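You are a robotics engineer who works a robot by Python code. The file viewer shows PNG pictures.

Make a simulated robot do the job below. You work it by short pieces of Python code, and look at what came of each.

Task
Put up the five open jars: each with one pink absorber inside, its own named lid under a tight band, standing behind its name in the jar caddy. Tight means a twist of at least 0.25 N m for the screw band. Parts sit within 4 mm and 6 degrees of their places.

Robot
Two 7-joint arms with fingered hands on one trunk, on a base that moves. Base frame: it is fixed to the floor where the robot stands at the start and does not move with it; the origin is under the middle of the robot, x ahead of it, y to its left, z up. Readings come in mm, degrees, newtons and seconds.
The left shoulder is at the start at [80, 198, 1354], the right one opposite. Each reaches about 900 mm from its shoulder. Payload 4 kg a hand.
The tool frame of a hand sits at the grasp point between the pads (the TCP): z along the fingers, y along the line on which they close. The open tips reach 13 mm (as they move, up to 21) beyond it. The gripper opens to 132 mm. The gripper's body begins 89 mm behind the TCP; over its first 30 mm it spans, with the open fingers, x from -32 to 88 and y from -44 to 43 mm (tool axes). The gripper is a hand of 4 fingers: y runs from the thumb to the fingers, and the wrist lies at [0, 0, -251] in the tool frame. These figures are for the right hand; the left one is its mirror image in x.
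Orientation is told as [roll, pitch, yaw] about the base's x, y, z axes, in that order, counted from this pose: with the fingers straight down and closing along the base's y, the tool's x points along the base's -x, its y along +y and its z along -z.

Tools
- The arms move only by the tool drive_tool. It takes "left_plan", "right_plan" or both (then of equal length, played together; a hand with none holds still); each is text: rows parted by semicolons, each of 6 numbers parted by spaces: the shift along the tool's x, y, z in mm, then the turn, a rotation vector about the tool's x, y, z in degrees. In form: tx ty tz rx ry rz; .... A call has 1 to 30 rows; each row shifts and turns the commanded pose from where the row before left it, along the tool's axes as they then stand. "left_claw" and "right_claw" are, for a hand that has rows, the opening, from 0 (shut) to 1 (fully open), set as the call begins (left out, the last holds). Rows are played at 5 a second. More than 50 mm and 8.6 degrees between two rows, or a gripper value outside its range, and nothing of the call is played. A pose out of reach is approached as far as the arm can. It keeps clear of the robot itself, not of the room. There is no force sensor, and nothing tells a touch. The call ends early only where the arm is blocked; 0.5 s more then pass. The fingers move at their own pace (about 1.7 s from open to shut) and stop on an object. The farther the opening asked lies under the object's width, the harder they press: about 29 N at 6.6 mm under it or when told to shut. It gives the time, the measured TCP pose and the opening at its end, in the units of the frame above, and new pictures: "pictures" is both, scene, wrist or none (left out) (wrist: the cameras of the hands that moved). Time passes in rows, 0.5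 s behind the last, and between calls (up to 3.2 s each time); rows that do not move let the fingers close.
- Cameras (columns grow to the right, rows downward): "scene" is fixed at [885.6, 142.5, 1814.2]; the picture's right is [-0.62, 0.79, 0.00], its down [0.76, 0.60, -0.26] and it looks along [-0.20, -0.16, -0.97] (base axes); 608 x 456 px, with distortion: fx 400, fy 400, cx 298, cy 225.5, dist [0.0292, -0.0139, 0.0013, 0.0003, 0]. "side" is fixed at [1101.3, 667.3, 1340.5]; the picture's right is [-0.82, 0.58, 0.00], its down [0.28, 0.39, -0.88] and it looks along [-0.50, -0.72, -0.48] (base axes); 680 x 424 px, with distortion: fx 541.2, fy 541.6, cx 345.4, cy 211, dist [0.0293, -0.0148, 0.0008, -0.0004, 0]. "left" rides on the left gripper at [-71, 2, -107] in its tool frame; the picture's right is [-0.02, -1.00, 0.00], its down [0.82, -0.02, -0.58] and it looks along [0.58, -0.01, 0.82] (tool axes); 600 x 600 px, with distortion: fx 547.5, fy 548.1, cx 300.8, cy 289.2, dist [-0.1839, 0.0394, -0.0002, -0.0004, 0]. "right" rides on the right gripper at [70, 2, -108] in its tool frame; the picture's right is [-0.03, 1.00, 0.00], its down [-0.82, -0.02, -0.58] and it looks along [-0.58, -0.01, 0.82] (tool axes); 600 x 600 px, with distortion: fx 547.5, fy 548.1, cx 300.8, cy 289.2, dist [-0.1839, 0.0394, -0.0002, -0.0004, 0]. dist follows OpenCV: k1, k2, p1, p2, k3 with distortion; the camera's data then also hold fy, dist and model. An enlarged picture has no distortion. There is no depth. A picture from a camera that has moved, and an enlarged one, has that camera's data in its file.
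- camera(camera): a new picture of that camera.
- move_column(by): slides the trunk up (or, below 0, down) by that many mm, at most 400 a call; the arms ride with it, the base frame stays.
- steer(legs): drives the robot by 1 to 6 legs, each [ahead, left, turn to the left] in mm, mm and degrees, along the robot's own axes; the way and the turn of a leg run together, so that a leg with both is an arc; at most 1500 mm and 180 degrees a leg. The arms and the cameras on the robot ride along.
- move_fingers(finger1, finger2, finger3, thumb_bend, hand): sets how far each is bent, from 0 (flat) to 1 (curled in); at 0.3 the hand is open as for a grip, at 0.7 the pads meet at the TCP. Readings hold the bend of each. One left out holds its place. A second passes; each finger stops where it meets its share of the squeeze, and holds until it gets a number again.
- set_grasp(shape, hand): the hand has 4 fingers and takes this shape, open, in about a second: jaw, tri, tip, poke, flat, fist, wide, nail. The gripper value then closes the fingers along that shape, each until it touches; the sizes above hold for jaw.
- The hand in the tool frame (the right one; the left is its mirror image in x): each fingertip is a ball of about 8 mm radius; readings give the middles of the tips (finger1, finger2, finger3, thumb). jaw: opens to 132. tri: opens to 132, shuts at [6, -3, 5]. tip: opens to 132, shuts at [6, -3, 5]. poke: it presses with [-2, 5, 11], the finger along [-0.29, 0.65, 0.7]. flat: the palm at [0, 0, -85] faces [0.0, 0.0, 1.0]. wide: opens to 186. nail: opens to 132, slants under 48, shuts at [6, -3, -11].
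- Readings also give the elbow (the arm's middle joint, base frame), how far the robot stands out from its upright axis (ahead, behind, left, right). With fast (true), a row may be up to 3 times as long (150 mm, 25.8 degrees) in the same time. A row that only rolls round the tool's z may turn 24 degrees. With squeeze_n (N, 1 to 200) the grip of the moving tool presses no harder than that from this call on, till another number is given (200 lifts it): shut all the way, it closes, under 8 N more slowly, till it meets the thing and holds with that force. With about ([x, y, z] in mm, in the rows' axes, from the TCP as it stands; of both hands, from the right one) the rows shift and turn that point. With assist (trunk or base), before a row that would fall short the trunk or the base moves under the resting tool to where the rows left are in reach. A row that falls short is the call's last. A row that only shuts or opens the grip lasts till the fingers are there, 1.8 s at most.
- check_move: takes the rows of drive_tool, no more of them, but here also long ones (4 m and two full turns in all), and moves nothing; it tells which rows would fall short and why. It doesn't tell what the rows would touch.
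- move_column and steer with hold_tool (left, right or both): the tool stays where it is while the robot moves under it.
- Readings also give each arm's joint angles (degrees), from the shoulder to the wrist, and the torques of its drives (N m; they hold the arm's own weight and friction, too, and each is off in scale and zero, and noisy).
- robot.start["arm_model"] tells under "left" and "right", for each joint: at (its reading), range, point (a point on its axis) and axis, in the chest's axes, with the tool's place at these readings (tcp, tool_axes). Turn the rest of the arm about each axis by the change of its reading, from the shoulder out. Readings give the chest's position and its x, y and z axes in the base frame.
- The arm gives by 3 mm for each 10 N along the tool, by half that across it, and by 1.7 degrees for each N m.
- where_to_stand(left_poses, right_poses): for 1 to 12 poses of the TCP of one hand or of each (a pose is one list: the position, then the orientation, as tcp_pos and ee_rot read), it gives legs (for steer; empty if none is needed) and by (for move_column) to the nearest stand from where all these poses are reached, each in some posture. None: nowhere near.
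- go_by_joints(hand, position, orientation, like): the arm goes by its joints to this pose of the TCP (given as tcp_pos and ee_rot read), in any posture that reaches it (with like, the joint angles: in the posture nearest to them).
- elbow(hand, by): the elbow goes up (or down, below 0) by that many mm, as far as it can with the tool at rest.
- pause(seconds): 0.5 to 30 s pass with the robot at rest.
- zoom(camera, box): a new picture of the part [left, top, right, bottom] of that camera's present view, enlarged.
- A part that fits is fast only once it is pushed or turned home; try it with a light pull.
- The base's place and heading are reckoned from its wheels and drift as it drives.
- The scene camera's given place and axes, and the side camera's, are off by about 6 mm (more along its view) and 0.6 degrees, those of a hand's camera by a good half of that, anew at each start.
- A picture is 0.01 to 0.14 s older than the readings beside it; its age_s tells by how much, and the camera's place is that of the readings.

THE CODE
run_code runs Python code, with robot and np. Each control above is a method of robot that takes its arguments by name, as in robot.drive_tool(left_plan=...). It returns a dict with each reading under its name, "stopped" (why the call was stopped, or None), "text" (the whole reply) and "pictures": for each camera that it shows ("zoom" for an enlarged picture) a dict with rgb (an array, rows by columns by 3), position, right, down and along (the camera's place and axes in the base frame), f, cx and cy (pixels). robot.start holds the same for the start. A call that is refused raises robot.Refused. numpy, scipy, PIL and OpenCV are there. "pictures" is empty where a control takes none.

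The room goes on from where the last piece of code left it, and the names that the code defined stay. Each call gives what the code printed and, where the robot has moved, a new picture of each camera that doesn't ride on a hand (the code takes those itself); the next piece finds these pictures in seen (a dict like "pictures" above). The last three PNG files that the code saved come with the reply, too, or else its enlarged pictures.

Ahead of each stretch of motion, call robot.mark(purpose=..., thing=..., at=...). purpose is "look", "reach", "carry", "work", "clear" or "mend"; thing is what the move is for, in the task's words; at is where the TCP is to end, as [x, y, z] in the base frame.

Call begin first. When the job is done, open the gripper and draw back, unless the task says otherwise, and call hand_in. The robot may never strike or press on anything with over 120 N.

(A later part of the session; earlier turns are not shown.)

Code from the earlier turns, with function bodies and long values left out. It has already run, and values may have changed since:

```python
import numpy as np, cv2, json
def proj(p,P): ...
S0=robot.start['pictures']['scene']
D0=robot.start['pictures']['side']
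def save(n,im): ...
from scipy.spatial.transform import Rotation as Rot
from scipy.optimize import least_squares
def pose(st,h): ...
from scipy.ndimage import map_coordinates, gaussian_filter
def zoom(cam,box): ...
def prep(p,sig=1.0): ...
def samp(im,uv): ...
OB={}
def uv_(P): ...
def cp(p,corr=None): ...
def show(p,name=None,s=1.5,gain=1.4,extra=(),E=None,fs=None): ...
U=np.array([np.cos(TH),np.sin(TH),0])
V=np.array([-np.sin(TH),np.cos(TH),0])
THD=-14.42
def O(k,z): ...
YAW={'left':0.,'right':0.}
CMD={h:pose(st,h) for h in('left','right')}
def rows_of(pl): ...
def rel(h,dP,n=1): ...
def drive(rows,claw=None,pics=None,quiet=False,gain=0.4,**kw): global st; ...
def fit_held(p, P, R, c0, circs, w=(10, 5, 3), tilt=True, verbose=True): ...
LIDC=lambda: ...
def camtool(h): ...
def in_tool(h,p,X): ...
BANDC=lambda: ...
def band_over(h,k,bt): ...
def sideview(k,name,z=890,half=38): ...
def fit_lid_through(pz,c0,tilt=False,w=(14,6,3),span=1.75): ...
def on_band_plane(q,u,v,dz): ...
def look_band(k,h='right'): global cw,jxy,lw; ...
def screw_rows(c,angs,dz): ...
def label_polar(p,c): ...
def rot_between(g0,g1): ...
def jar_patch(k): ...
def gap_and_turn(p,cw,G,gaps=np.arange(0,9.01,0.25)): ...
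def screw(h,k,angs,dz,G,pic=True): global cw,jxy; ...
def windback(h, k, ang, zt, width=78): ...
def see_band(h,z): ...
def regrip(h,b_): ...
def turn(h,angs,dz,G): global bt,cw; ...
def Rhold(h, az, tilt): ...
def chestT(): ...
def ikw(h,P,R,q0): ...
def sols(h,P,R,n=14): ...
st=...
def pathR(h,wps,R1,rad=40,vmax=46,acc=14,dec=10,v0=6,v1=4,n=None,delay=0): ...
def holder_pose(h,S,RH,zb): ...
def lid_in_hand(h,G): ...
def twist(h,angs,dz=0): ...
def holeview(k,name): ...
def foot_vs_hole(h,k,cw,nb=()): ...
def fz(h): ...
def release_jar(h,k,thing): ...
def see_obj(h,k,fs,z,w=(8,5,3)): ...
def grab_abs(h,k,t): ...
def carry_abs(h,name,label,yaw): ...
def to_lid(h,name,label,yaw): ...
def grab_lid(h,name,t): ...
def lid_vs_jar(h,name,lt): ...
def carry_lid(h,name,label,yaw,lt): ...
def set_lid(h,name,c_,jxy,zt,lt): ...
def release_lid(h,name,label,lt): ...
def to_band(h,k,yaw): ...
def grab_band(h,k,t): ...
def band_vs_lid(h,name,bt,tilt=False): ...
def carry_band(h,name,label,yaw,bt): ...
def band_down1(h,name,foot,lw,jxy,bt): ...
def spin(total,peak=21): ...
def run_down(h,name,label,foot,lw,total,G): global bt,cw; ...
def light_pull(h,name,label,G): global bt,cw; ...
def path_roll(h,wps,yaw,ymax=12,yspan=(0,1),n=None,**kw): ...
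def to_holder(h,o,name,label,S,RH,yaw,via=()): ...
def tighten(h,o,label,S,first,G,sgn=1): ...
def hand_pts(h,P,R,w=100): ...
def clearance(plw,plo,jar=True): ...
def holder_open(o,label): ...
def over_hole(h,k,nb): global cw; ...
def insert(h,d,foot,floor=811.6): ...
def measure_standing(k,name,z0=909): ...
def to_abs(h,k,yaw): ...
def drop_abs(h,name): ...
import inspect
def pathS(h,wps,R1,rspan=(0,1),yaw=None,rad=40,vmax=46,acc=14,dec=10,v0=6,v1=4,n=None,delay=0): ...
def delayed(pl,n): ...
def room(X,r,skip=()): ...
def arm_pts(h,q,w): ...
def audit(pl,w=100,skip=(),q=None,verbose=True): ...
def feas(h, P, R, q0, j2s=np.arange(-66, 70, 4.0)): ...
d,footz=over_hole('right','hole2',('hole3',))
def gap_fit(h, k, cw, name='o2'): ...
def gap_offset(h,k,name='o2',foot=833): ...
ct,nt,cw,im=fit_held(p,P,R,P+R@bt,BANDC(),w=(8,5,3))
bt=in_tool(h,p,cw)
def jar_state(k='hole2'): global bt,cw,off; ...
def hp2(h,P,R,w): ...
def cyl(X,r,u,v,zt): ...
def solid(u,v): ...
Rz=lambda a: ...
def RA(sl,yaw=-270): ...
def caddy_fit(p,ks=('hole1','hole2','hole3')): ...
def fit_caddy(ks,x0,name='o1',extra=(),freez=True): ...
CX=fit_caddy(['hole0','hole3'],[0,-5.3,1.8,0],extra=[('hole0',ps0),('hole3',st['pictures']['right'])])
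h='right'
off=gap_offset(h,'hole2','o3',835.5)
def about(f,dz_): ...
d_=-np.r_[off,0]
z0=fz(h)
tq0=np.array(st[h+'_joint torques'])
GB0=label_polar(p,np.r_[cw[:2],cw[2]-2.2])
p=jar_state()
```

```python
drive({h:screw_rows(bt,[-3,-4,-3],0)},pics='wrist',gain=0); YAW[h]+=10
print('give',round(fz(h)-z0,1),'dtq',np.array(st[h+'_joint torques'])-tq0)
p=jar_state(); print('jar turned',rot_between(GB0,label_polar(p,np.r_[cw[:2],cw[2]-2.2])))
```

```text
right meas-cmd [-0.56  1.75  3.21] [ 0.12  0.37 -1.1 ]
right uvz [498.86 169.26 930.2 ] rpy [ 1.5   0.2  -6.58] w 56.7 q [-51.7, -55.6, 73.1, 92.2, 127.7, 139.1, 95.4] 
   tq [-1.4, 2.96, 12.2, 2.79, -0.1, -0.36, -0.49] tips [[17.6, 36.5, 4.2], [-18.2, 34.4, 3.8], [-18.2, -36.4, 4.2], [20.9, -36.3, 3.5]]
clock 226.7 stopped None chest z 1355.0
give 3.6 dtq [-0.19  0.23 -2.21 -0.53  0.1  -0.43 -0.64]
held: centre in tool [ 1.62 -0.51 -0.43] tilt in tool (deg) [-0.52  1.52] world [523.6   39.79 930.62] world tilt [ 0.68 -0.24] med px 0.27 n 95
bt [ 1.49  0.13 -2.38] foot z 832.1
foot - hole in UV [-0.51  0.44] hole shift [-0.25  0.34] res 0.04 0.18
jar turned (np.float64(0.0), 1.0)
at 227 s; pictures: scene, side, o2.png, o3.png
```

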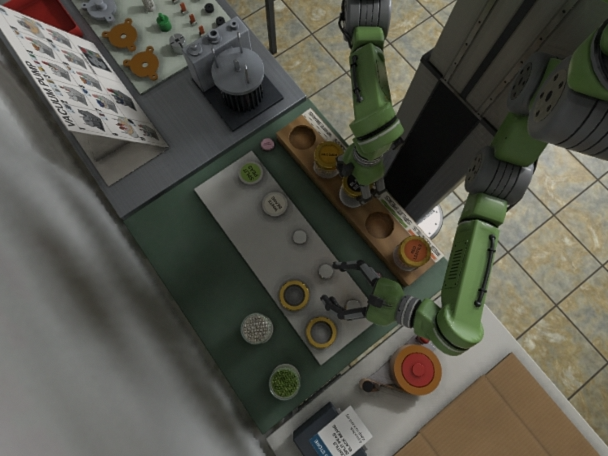

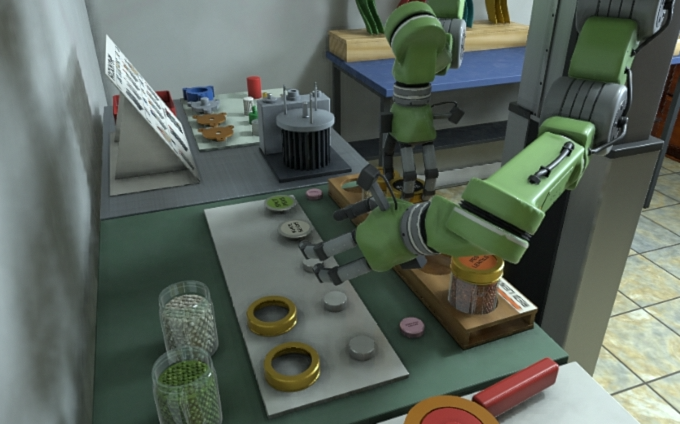

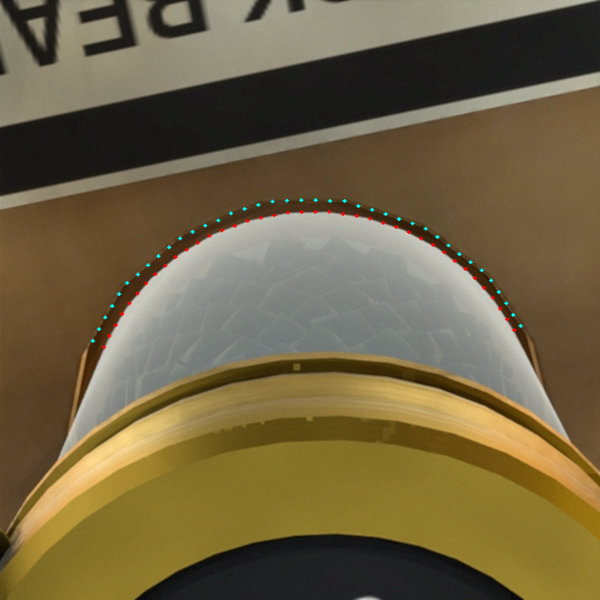

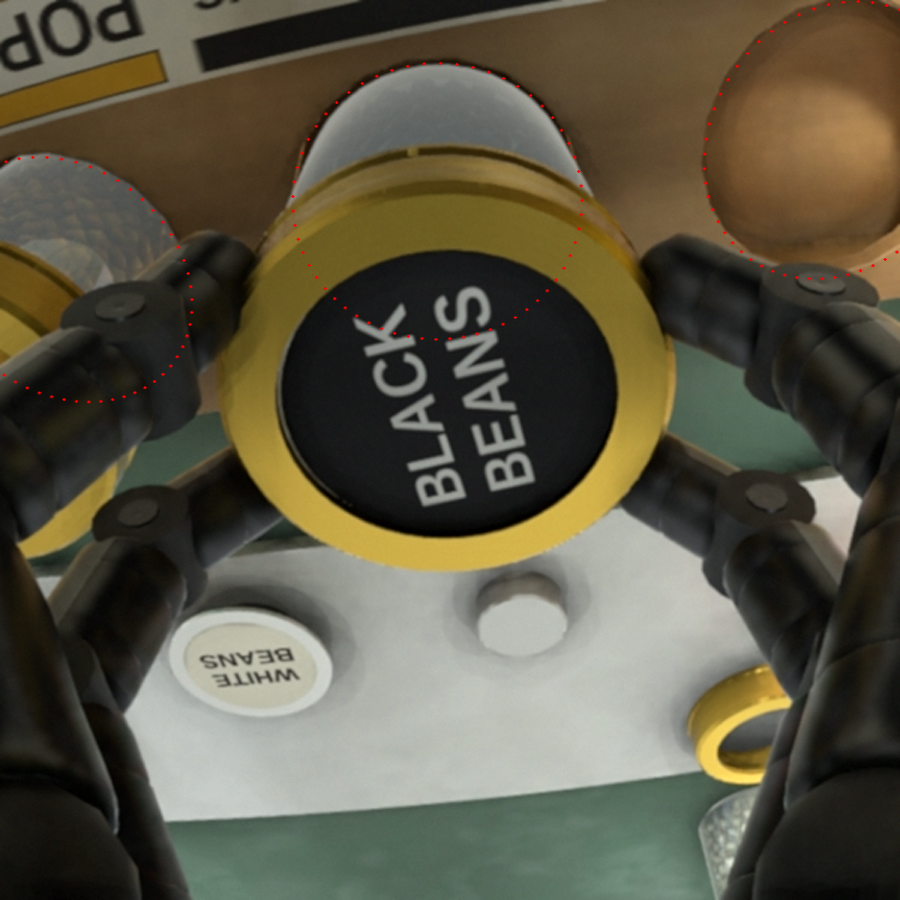

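```python
drive({h:screw_rows(bt,[1.5],-2.0)+rel(h,[0,0,3.0])+rel(h,[0,0,3.0])+rel(h,[0,0,2.0])},pics='wrist',gain=0); YAW[h]-=1.5
print('give',round(fz(h)-z0,1),'dtq',np.array(st[h+'_joint torques'])-tq0)
p=jar_state(); print('jar turned',rot_between(GB0,label_polar(p,np.r_[cw[:2],cw[2]-2.2])))
CX=fit_caddy(['hole0','hole3'],CX,extra=[('hole0',zoom('side',[312,165,362,205]))])
```

```text
right meas-cmd [ 1.28  0.73 -0.19] [0.2 0.3 0. ]
right uvz [500.88 168.65 936.8 ] rpy [ 1.6   0.2  -6.98] w 56.8 q [-51.5, -56.2, 74.8, 92.1, 126.4, 140.9, 94.6] 
   tq [-1.08, 3.58, 14.69, 3.81, -0.06, 0.22, 0.21] tips [[17.6, 36.5, 4.2], [-18.2, 34.4, 3.8], [-18.2, -36.4, 4.2], [21.8, -35.3, 5.1]]
clock 227.7 stopped None chest z 1355.0
give 0.2 dtq [0.13 0.85 0.28 0.49 0.14 0.15 0.06]
held: centre in tool [ 0.74 -0.65 -2.38] tilt in tool (deg) [-0.26  1.22] world [526.15  38.2  939.16] world tilt [ 0.29 -0.52] med px 0.22 n 95
bt [ 1.3   0.05 -1.97] foot z 840.7
foot - hole in UV [0.35 0.27] hole shift [ 1.57 -0.78] res 0.03 0.16
jar turned (np.float64(0.5), 1.0)
caddy shift UV [ 0.94 -6.08] turn 1.96 dz -0.14 [('hole0:top', 'scene', 0.1), ('hole3:top', 'scene', 0.12), ('hole0:top', 'side', 0.15)]
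at 228 s; pictures: scene, side, o2.png, o3.png, o1.png
```

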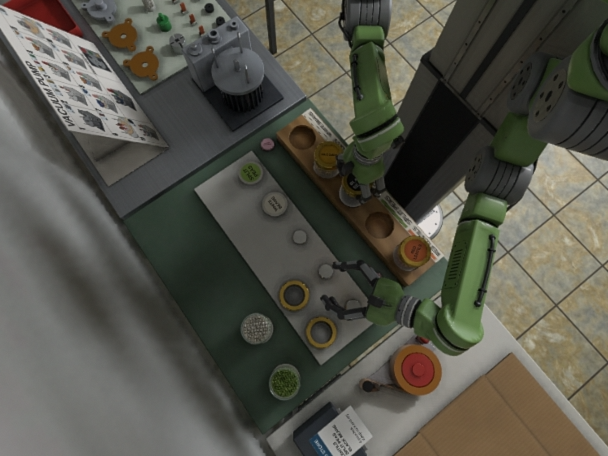

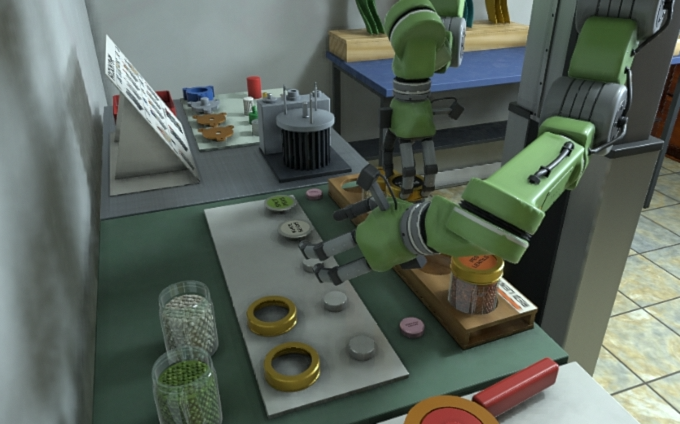

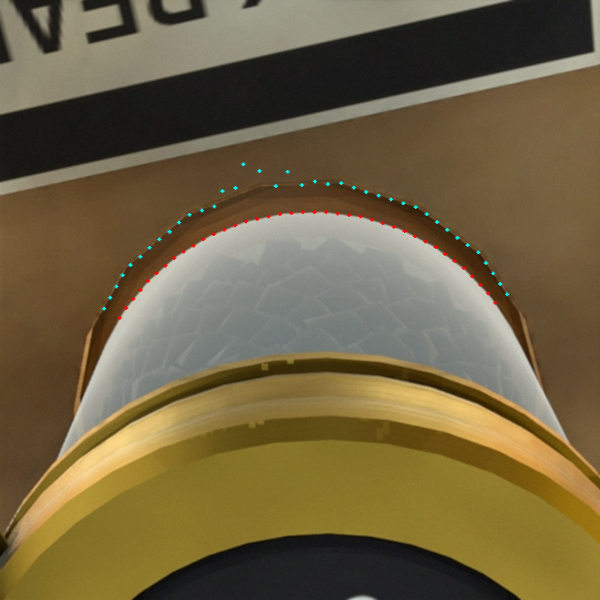

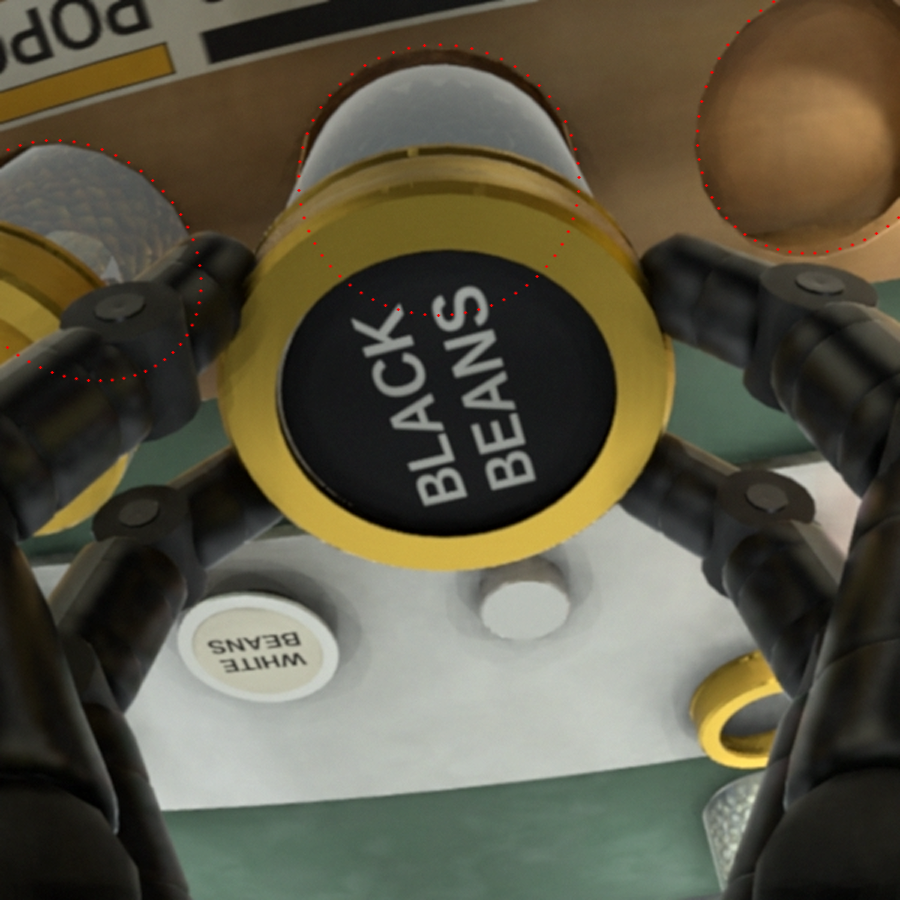

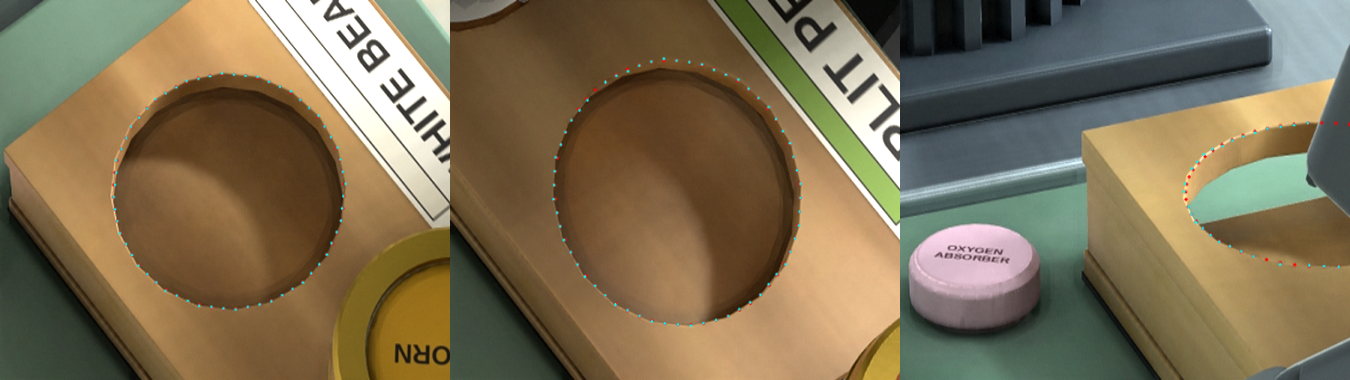

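```python
def turn_world(h,ang,axis_xy,shift,fs_rot,fs_sh):
    P0_,R0_=CMD[h]; a0=np.r_[axis_xy[:2],P0_[2]]; w=[]
    for fr,fs_ in zip(fs_rot,fs_sh):
        dR=Rz(ang*fr); w.append((a0+dR@(P0_-a0)+np.array([shift[0]*fr,shift[1]*fr,shift[2]*fs_]),dR@R0_))
    return dict(h=h,wps=w,yaw=YAW[h]+ang)
axis=CMD[h][0][:2]+(CMD[h][1]@bt)[:2]; z0=fz(h); tq0=np.array(st[h+'_joint torques'])
pl_=turn_world(h,12,axis,-0.4*U+[0,0,-10.8],(0.4,0.9,1,1,1,1),(0,0.15,0.45,0.7,0.88,1))
drive({h:rows_of(pl_)},pics='wrist',gain=0); YAW[h]=pl_['yaw']
print('give',round(fz(h)-z0,1),'dtq',np.array(st[h+'_joint torques'])-tq0)
p=jar_state(); print('jar turned',rot_between(GB0,label_polar(p,np.r_[cw[:2],cw[2]-2.2])))
```

```text
right meas-cmd [0.89 1.67 4.71] [ 0.04  0.35 -0.1 ]
right uvz [499.88 169.73 930.9 ] rpy [1.5  0.2  4.92] w 56.8 q [-51.4, -56.6, 75.3, 90.5, 128.3, 138.6, 84.2] 
   tq [-1.24, 1.85, 9.19, 1.28, -0.13, 0.14, 0.2] tips [[17.6, 36.5, 4.2], [-18.2, 34.4, 3.8], [-18.2, -36.4, 4.2], [21.8, -35.3, 5.1]]
clock 229.1 stopped None chest z 1355.7
give 4.9 dtq [-0.16 -1.73 -5.5  -2.53 -0.07 -0.08 -0.01]
held: centre in tool [ 2.04  0.   -2.34] tilt in tool (deg) [-0.97  1.49] world [524.39  40.18 933.24] world tilt [ 1.15 -0.2 ] med px 0.33 n 96
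bt [ 1.27 -0.   -2.45] foot z 834.7
foot - hole in UV [-0.93  0.38] hole shift [-0.07  0.83] res 0.03 0.12
jar turned (np.float64(12.5), 1.0)
at 229 s; pictures: scene, side, o2.png, o3.png
```

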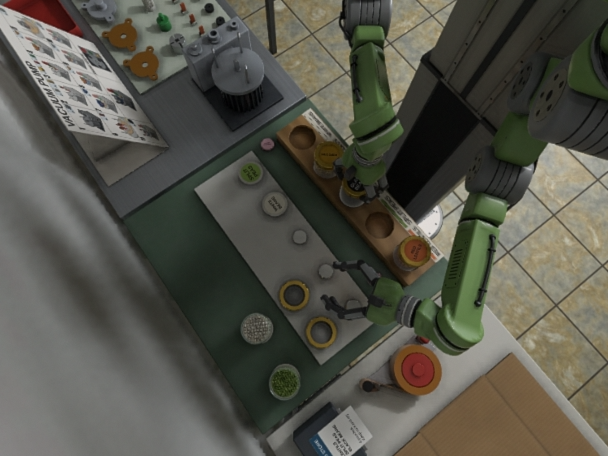

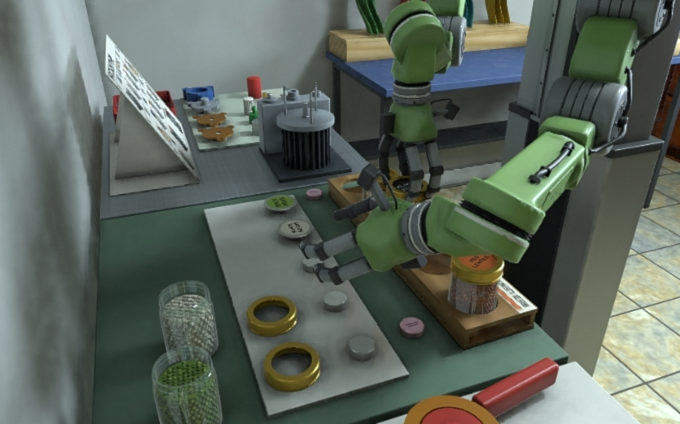

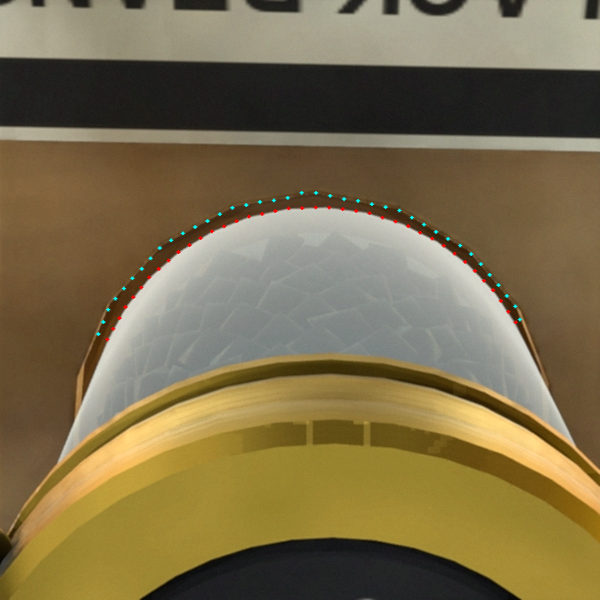

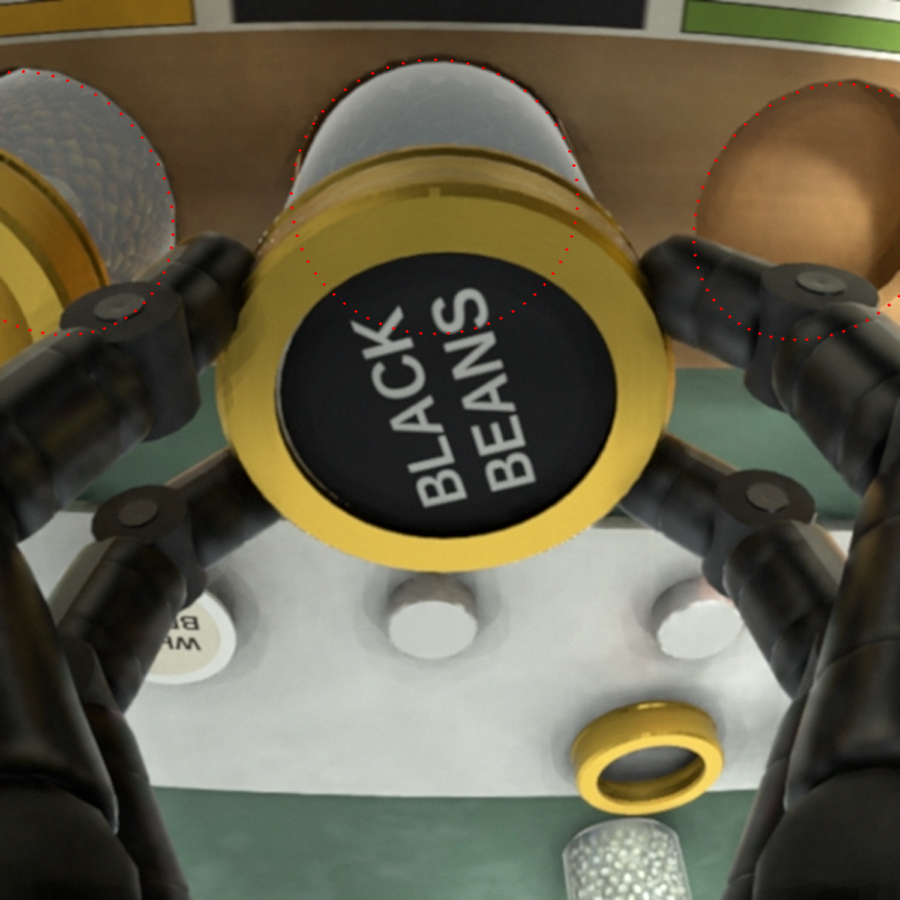

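```python
def hole_poly(pz,k,z=838.2,ang=None):
    q=cp(pz); im=prep(pz); ts=np.radians(np.arange(0,360,1.0)); rr=np.arange(34.5,39.5,0.05)
    X=np.stack([OB[k][0]+rr[None]*np.cos(ts)[:,None],OB[k][1]+rr[None]*np.sin(ts)[:,None],np.full((len(ts),len(rr)),z)],-1)
    G_=samp(im,proj(q,X.reshape(-1,3)).reshape(len(ts),len(rr),2)); g=np.linalg.norm(np.gradient(gaussian_filter(G_,(0,1.5,0)),axis=1),axis=-1)
    r=rr[g.argmax(1)]; ok=(g.max(1)>0.15)&(r>34.6)&(r<39.4); best=[]
    for N in (12,16,18,20,22,24):
        for ph in np.linspace(0,2*np.pi/N,6,endpoint=False):
            def f(x):
                Pp=np.stack([r*np.cos(ts)-x[0],r*np.sin(ts)-x[1]],1); a=np.arctan2(Pp[:,1],Pp[:,0]); al=(a-x[3]+np.pi/N)%(2*np.pi/N)-np.pi/N
                return (np.linalg.norm(Pp,axis=1)*np.cos(al)-x[2])[ok]
            s=least_squares(f,[0,0,36.5,ph],loss='cauchy',f_scale=0.1); best.append((s.cost,N,s.x))
    best.sort(key=lambda x:x[0]); b=best[0]; print(k,'N',b[1],'apothem',b[2][2].round(2),'phase in table frame',((np.degrees(b[2][3])-THD)%(360/b[1])).round(1),'centre',b[2][:2].round(2),'cost',[(x[1],round(x[0],2)) for x in best[::6]])
for k in ('hole0','hole3'):
    u,v=proj(cp(S0),O(k,838))[0]; hole_poly(zoom('scene',[u-24,v-20,u+24,v+20]),k)
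u,v=proj(cp(st['pictures']['right']),O('hole3',838))[0]; hole_poly(zoom('right',[430,30,600,240]),'hole3')
ims=[]
for k,c_,p0,hf in (('hole4','side',D0,36),('hole4','scene',S0,26),('hole1','scene',S0,26),('hole2','scene',S0,26)):
    u,v=proj(cp(p0),O(k,845))[0]; pz=zoom(c_,[u-hf,v-hf*.75,u+hf,v+hf*.75]); q=cp(pz); im=np.clip(pz['rgb']*1.9,0,255).astype(np.uint8).copy()
    t=np.linspace(0,2*np.pi,120)
    for r_,col in ((36.65,(255,0,0)),(35.03,(0,255,255))):
        for u,v in proj(q,np.c_[OB[k][0]+r_*np.cos(t),OB[k][1]+r_*np.sin(t),np.full(120,838.2)]): cv2.circle(im,(int(u*16),int(v*16)),12,col,-1,cv2.LINE_AA,4)
    ims.append(cv2.resize(im,(680,480)))
save('o1',np.vstack([np.hstack(ims[:2]),np.hstack(ims[2:])]))
```

```text
hole0 N 20 apothem 36.5 phase in table frame 11.0 centre [0.08 0.01] cost [(20, np.float64(2.0)), (22, np.float64(2.83)), (24, np.float64(2.88)), (18, np.float64(3.15)), (16, np.float64(3.48)), (12, np.float64(4.5))]
hole3 N 20 apothem 36.62 phase in table frame 10.8 centre [ 0.15 -0.03] cost [(20, np.float64(2.41)), (22, np.float64(3.12)), (24, np.float64(3.15)), (18, np.float64(3.45)), (16, np.float64(3.78)), (12, np.float64(4.63))]
hole3 N 20 apothem 36.44 phase in table frame 11.1 centre [-0.82  0.51] cost [(20, np.float64(4.55)), (22, np.float64(4.85)), (18, np.float64(4.96)), (24, np.float64(5.07)), (16, np.float64(5.24)), (12, np.float64(5.55))]
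at 229 s; pictures: o1.png
```

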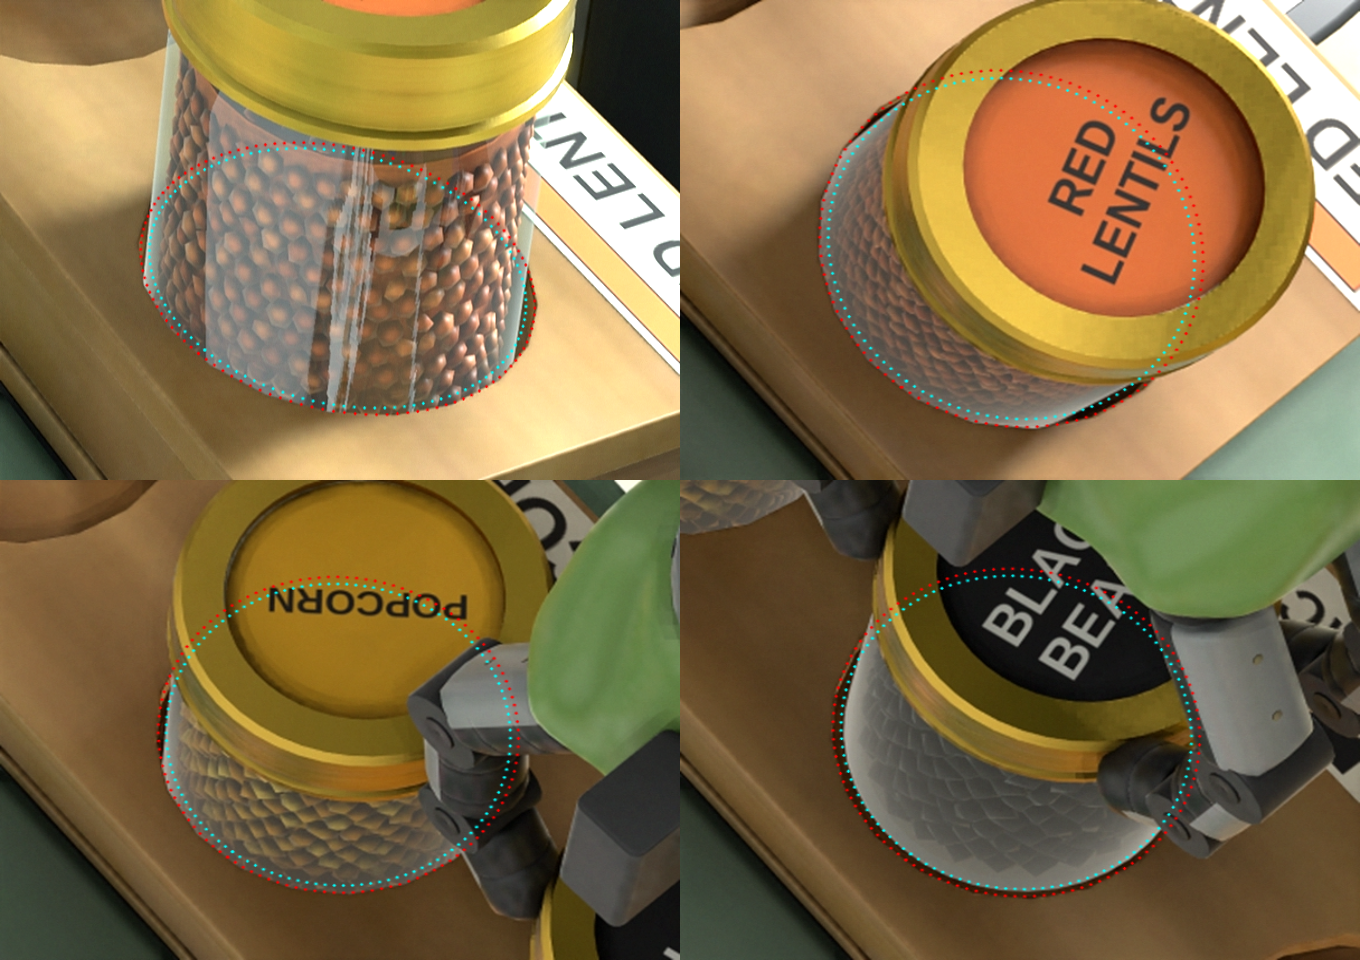

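```python
def gap2(h,k,foot,name='o2',quiet=False):
    pz,ts,rr,G_,uv,az=gap_fit(h,k,np.array([0,0,foot+98.5])); q=cp(pz); im=prep(pz,0.8); C=q['position']
    ts=az+np.radians(np.arange(-66,66.1,1.0)); rr=np.arange(29,42,0.04); E_=np.stack([np.cos(ts),np.sin(ts)],1)
    X=np.concatenate([OB[k]+rr[None,:,None]*E_[:,None],np.full((len(ts),len(rr),1),838.2)],-1); uv=proj(q,X.reshape(-1,3)).reshape(len(ts),len(rr),2); G_=gaussian_filter(samp(im,uv),(0.7,1.5,0))
    dG=np.gradient(G_,axis=1); g=-(dG[...,2]+0.3*dG[...,1]); m=(rr>30)&(rr<39.5); rj=rr[m][g[:,m].argmax(1)]; okj=g[:,m].max(1)>0.4*np.median(g[:,m].max(1))
    gm=np.linalg.norm(dG,axis=-1); ph=np.radians(9+CX[2]+THD); N=20
    def rpoly(c):
        r=np.full(len(ts),36.7)
        for _ in range(4):
            Pp=r[:,None]*E_-c; al=(np.arctan2(Pp[:,1],Pp[:,0])-ph+np.pi/N)%(2*np.pi/N)-np.pi/N; r=r-(np.linalg.norm(Pp,axis=1)*np.cos(al)-36.5)
        return r
    gm2=np.where(rr[None]>rj[:,None]+0.55,np.minimum(gm,np.percentile(gm[:,rr>36],90)),0); best=(-1,None)
    from scipy.ndimage import map_coordinates
    def score(c): return map_coordinates(gm2,[np.arange(len(ts)),(rpoly(c)-rr[0])/0.04],order=1).mean()
    for cx in np.arange(-3,3.01,0.15):
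        for cy in np.arange(-3,3.01,0.15):
            s=score(np.array([cx,cy]))
            if s>best[0]: best=(s,np.array([cx,cy]))
    hc=best[1]
    for w in (0.5,0.35):
        rp=rpoly(hc); gw=np.where((np.abs(rr[None]-rp[:,None])<w)&(rr[None]>rj[:,None]+0.55),gm,0); rh=rr[gw.argmax(1)]; okh=(gw.max(1)>0.12)&(np.abs(rh-rp)<w-0.05)
        s1=least_squares(lambda c:(rh-rpoly(c))[okh],hc,loss='cauchy',f_scale=0.12); hc=s1.x
    Xp=OB[k]+rj[:,None]*E_
    def f(x):
        dist=[]
        for z,r in [(foot+2.5,34.6)]+[(foot+zz_,35.03) for zz_ in (5,10,20,30,45)]:
            Y_=C[:2]+(Xp-C[:2])*((C[2]-z)/(C[2]-838.2)); dist.append(np.linalg.norm(Y_-OB[k]-x,axis=1)-r)
        return np.min(dist,0)[okj]
    s=least_squares(f,hc,loss='cauchy',f_scale=0.15); off=s.x-hc
    out=np.clip(pz['rgb']*1.9,0,255).astype(np.uint8); out=cv2.resize(out,None,fx=1.6,fy=1.6); rp=rpoly(hc)
    for i in range(0,len(ts),2):
        for r_,c_ in ((rj[i],(255,0,0)),(rp[i],(0,255,255))):
            u,v=(uv[i,np.abs(rr-r_).argmin()]+.5)*1.6-.5; cv2.circle(out,(int(u*16),int(v*16)),14,c_,-1,cv2.LINE_AA,4)
    save(name,out[200:760])
    if not quiet: print('foot - hole in UV',uv_(off).round(2),'hole shift',hc.round(2),'res jar',np.median(np.abs(s.fun)).round(2),'hole',np.median(np.abs(s1.fun)).round(2),okh.sum())
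    return off
for ft in (833.2,834.5): off=gap2('right','hole2',ft)
```

```text
foot - hole in UV [-0.23  0.46] hole shift [-0.52  0.87] res jar 0.02 hole 0.04 123
foot - hole in UV [-0.41  0.45] hole shift [-0.51  0.87] res jar 0.04 hole 0.05 124
at 229 s; pictures: o2.png
```

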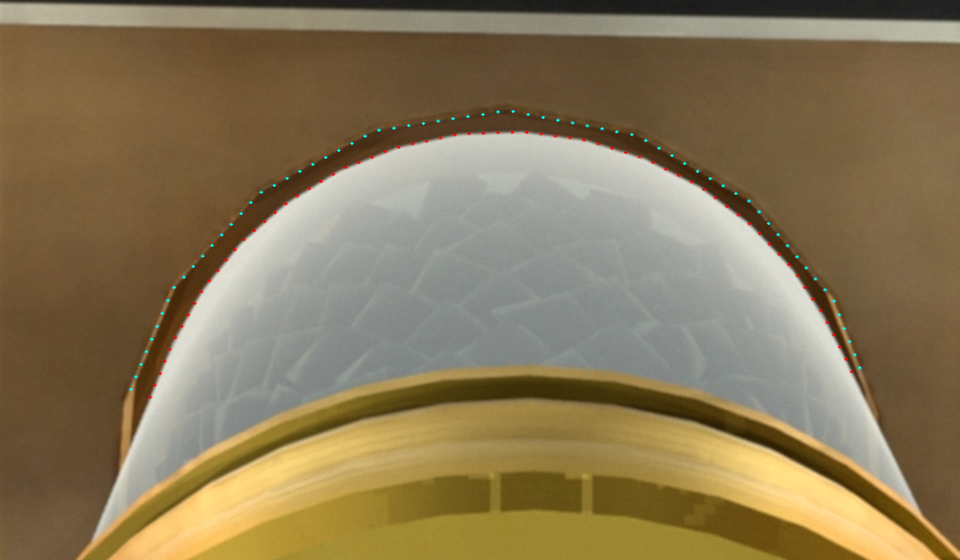

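```python
def jar_state(k='hole2'):
    global cw,bt,off,footz
    p=st['pictures'][h]; P,R=pose(st,h); camtool(h); ct,nt,cw,im=fit_held(p,P,R,P+R@bt,BANDC(),w=(10,6,3)); bt=in_tool(h,p,cw)
    footz=0.5*(cw[2]+P[2]-bt[2])-98.5; print('bt',bt,'foot z',round(footz,1),'give',round(fz(h)-z0,1),'dtq',np.array(st[h+'_joint torques'])-tq0)
    if footz>831: off=gap2(h,k,footz)
    show(p,'o3',fs=['hole%d:top'%i for i in range(5)]); return p
dv=(0.5*U-0.87*V)
rows=rel(h,dv*1.0+[0,0,3.2])+rel(h,dv*1.3+[0,0,0.6])+rel(h,dv*0.9)+rel(h,[0,0,-1.6])+rel(h,[0,0,-1.6])
drive({h:rows},pics='wrist',gain=0)
p=jar_state()
```

```text
right meas-cmd [-0.16  4.16  4.61] [0.32 0.2  0.2 ]
right uvz [499.84 169.1  931.4 ] rpy [1.8  0.1  5.22] w 56.7 q [-50.9, -56.9, 75.0, 91.2, 128.7, 138.3, 83.9] 
   tq [0.83, 0.83, 9.73, 2.08, -0.79, -0.3, 0.14] tips [[17.6, 36.5, 4.2], [-18.2, 34.4, 3.8], [-18.2, -36.4, 4.2], [21.8, -35.3, 5.1]]
clock 230.3 stopped None chest z 1354.6
held: centre in tool [ 0.03 -1.33 -0.89] tilt in tool (deg) [-1.59  1.09] world [525.96  37.96 932.25] world tilt [ 1.55 -0.97] med px 0.28 n 94
bt [ 1.28  0.03 -2.41] foot z 834.5 give 4.8 dtq [ 1.91 -2.75 -4.96 -1.73 -0.73 -0.52 -0.07]
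foot - hole in UV [-0.68  0.47] hole shift [ 0.66 -0.08] res jar 0.06 hole 0.05 131
at 230 s; pictures: scene, side, o2.png, o3.png
```

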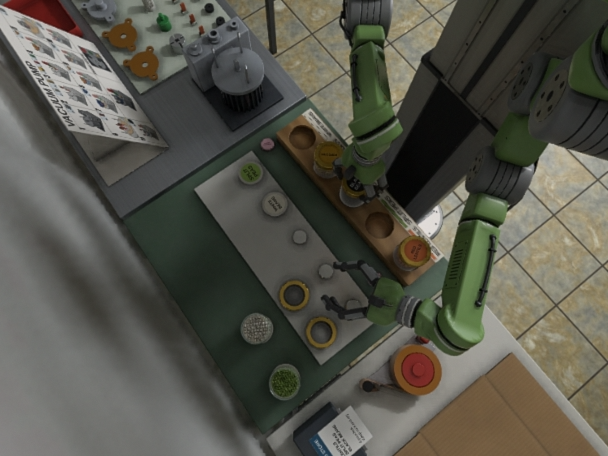

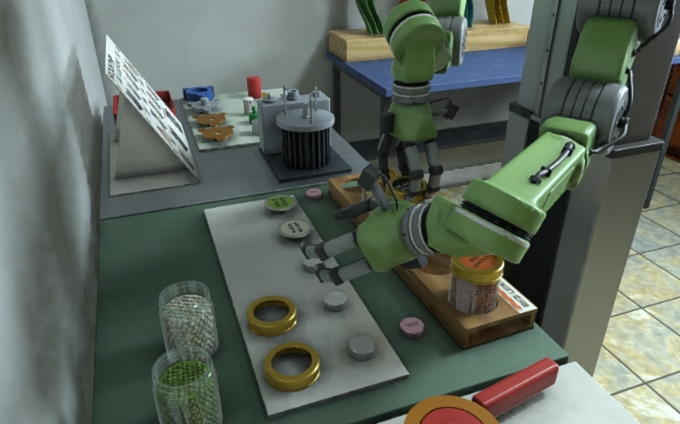

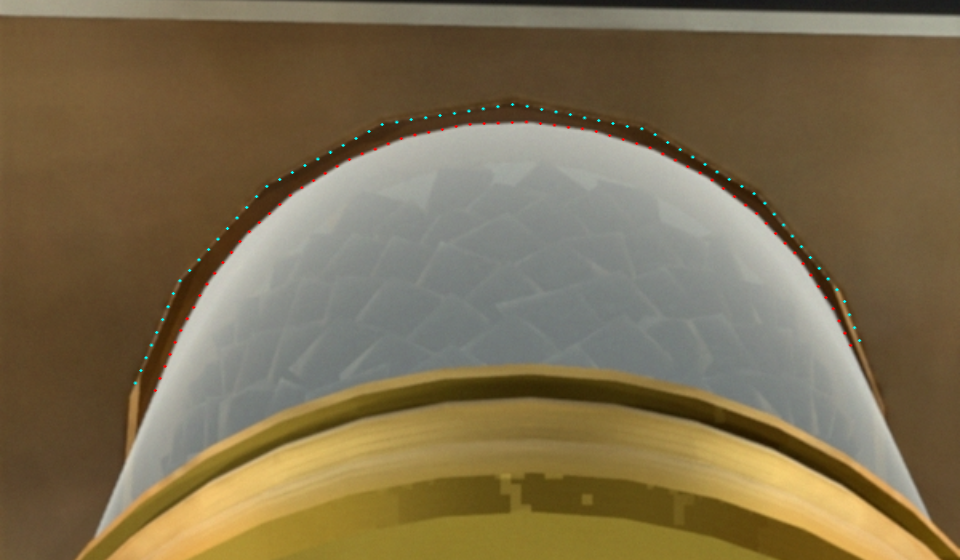

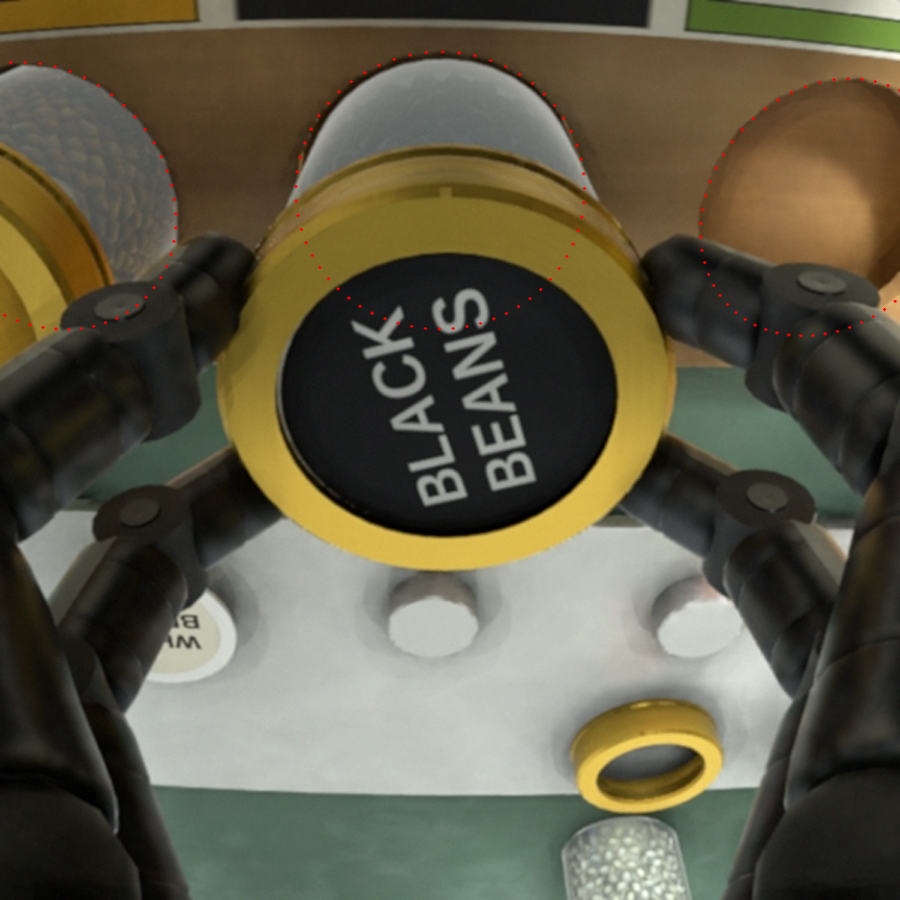

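```python
def about_foot(h,steps):
    # steps: (shift of the foot in base axes, lean of the top toward (U,V) in degrees), each counted from now
    P0_,R0_=CMD[h]; f0=P0_+R0_@bt+[0,0,-93.0]; w=[]
    for sh,(lu,lv) in steps:
        n_=np.radians(lu)*U+np.radians(lv)*V; dR=Rot.from_rotvec([-n_[1],n_[0],0]).as_matrix()
        w.append((f0+np.array(sh,float)+dR@(P0_-f0),dR@R0_))
    return rows_of(dict(h=h,wps=w))
Zv=np.array([0,0,1.]); back=-3.2*dv; s_=back-0.7*V+0.2*U
rows=about_foot(h,[(back*0.7+3.5*Zv,(0,0)),(back+7.5*Zv,(0,0.5)),(s_+8.5*Zv,(-0.3,2.4)),(s_+8.0*Zv,(-0.5,4.2)),(s_+7.0*Zv,(-0.5,4.2))])
drive({h:rows},pics='wrist',gain=0)
def gap3(h,k,name='o2'):
    # as gap2, with the jar's lean taken from the band's centre
    pz,ts,rr,G_,uv,az=gap_fit(h,k,np.zeros(3)); return pz
src=inspect.getsource(gap2).replace('def gap2(h,k,foot,name','def gap2(h,k,foot,lean=(0,0),name').replace("""            Y_=C[:2]+(Xp-C[:2])*((C[2]-z)/(C[2]-838.2)); dist.append(np.linalg.norm(Y_-OB[k]-x,axis=1)-r)""","""            ln=np.array(lean,float); zz2=z-r*(E_@ln); Y_=C[:2]+(Xp-C[:2])*((C[2]-zz2)/(C[2]-838.2))[:,None]; dist.append(np.linalg.norm(Y_-OB[k]-x-ln*(z-838.2),axis=1)-r)""").replace("return off","gap2.c=OB[k]+s.x; return off")
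exec(src)
def jar_state(k='hole2'):
    global cw,bt,off,footz,lean
    p=st['pictures'][h]; P,R=pose(st,h); camtool(h); ct,nt,cw,im=fit_held(p,P,R,P+R@bt,BANDC(),w=(10,6,3)); bt=in_tool(h,p,cw)
    footz=0.5*(cw[2]+(P+R@bt)[2])-98.5; print('bt',bt,'foot z',round(footz,1),'give',round(fz(h)-z0,1),'dtq',np.array(st[h+'_joint torques'])-tq0)
    lean=(R@nt)[:2]*np.sign((R@nt)[2])
    for i in range(2):
        off=gap2(h,k,footz,lean,quiet=i==0); lean=(cw[:2]-gap2.c)/(cw[2]-838.2)
    print('lean UV deg',np.degrees(uv_(lean)).round(2))
    show(p,'o3',fs=['hole%d:top'%i for i in range(5)]); return p
p=jar_state()
```

```text
right meas-cmd [ 0.59  0.67 -0.54] [-0.13  0.41 -0.01]
right uvz [499.24 174.63 933.  ] rpy [-2.9   0.1   5.02] w 56.8 q [-55.2, -55.2, 79.5, 84.2, 121.7, 143.4, 83.4] 
   tq [-0.47, 4.44, 15.41, 3.94, -0.05, 0.15, 0.2] tips [[17.6, 36.5, 4.2], [-18.2, 34.4, 3.8], [-18.2, -36.4, 4.2], [21.8, -35.3, 5.1]]
clock 231.5 stopped None chest z 1357.0
held: centre in tool [ 1.52  0.27 -0.31] tilt in tool (deg) [-0.2   0.96] world [525.55  45.33 933.3 ] world tilt [0.93 3.75] med px 0.33 n 97
bt [ 1.1   0.01 -1.63] foot z 835.5 give -0.4 dtq [ 0.61  0.86  0.72  0.13  0.01 -0.07 -0.01]
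foot - hole in UV [ 0.31 -1.03] hole shift [-0.34  0.72] res jar 0.08 hole 0.05 131
lean UV deg [0.08 4.09]
at 232 s; pictures: scene, side, o2.png, o3.png
```

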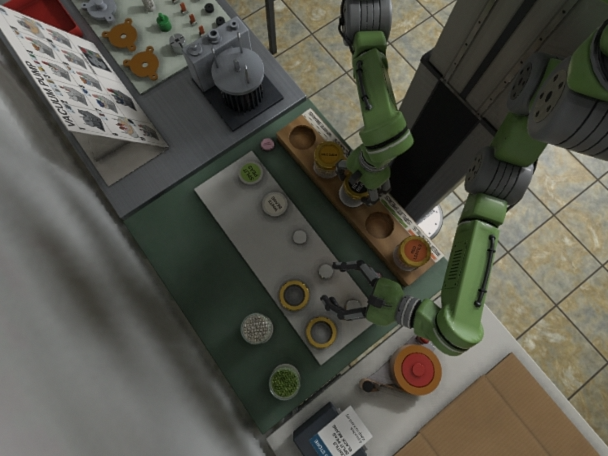

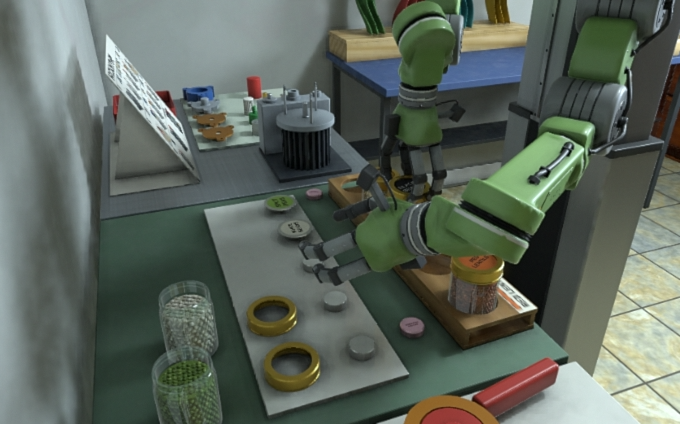

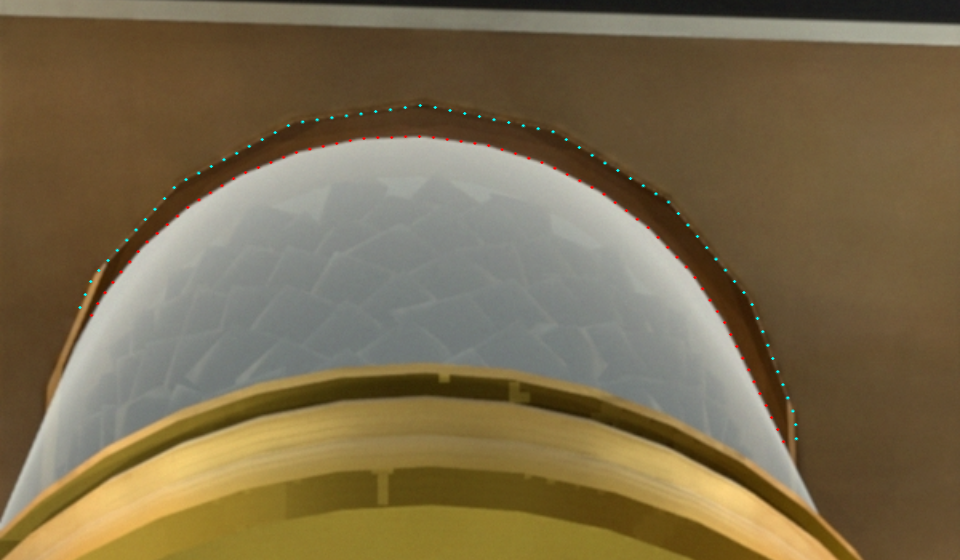

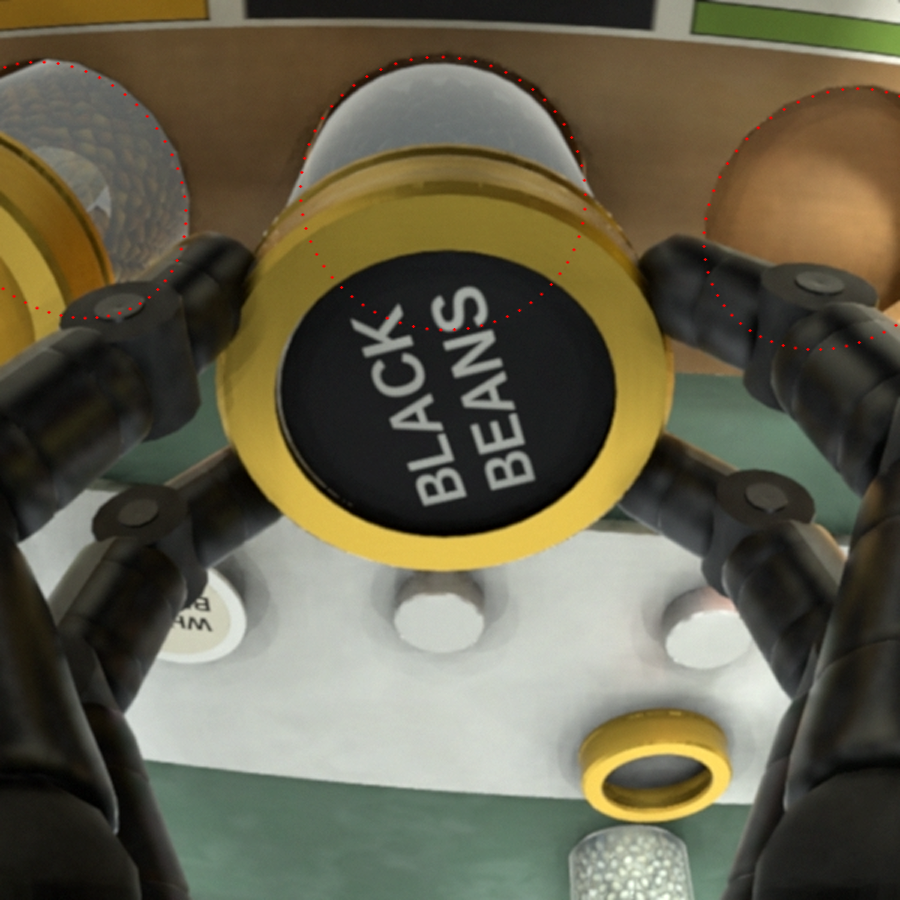

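```python
rows=rel(h,-1.7*Zv+0.4*V)+rel(h,1.7*V-0.2*U)+rel(h,1.6*V-0.2*U)
drive({h:rows},pics='wrist',gain=0); p=jar_state()
```

```text
right meas-cmd [-0.55  0.09  0.56] [-0.33  0.44 -0.01]
right uvz [497.89 177.48 932.4 ] rpy [-3.1   0.1   5.02] w 57.0 q [-55.7, -54.4, 79.4, 83.3, 121.3, 143.5, 83.7] 
   tq [-2.73, 5.41, 16.5, 4.29, 0.42, 0.26, 0.14] tips [[17.6, 36.5, 4.2], [-18.2, 34.4, 3.8], [-18.2, -36.4, 4.2], [21.8, -35.3, 5.1]]
clock 232.4 stopped None chest z 1354.9
held: centre in tool [-0.01 -0.74 -1.36] tilt in tool (deg) [-0.7   1.49] world [526.31  47.24 933.8 ] world tilt [1.54 4.39] med px 0.29 n 95
bt [ 1.41 -0.25 -2.22] foot z 835.7 give 0.7 dtq [-1.65  1.83  1.81  0.48  0.48  0.04 -0.07]
foot - hole in UV [0.36 0.22] hole shift [0.27 0.22] res jar 0.08 hole 0.04 127
lean UV deg [-0.22  4.74]
at 232 s; pictures: scene, side, o2.png, o3.png
```

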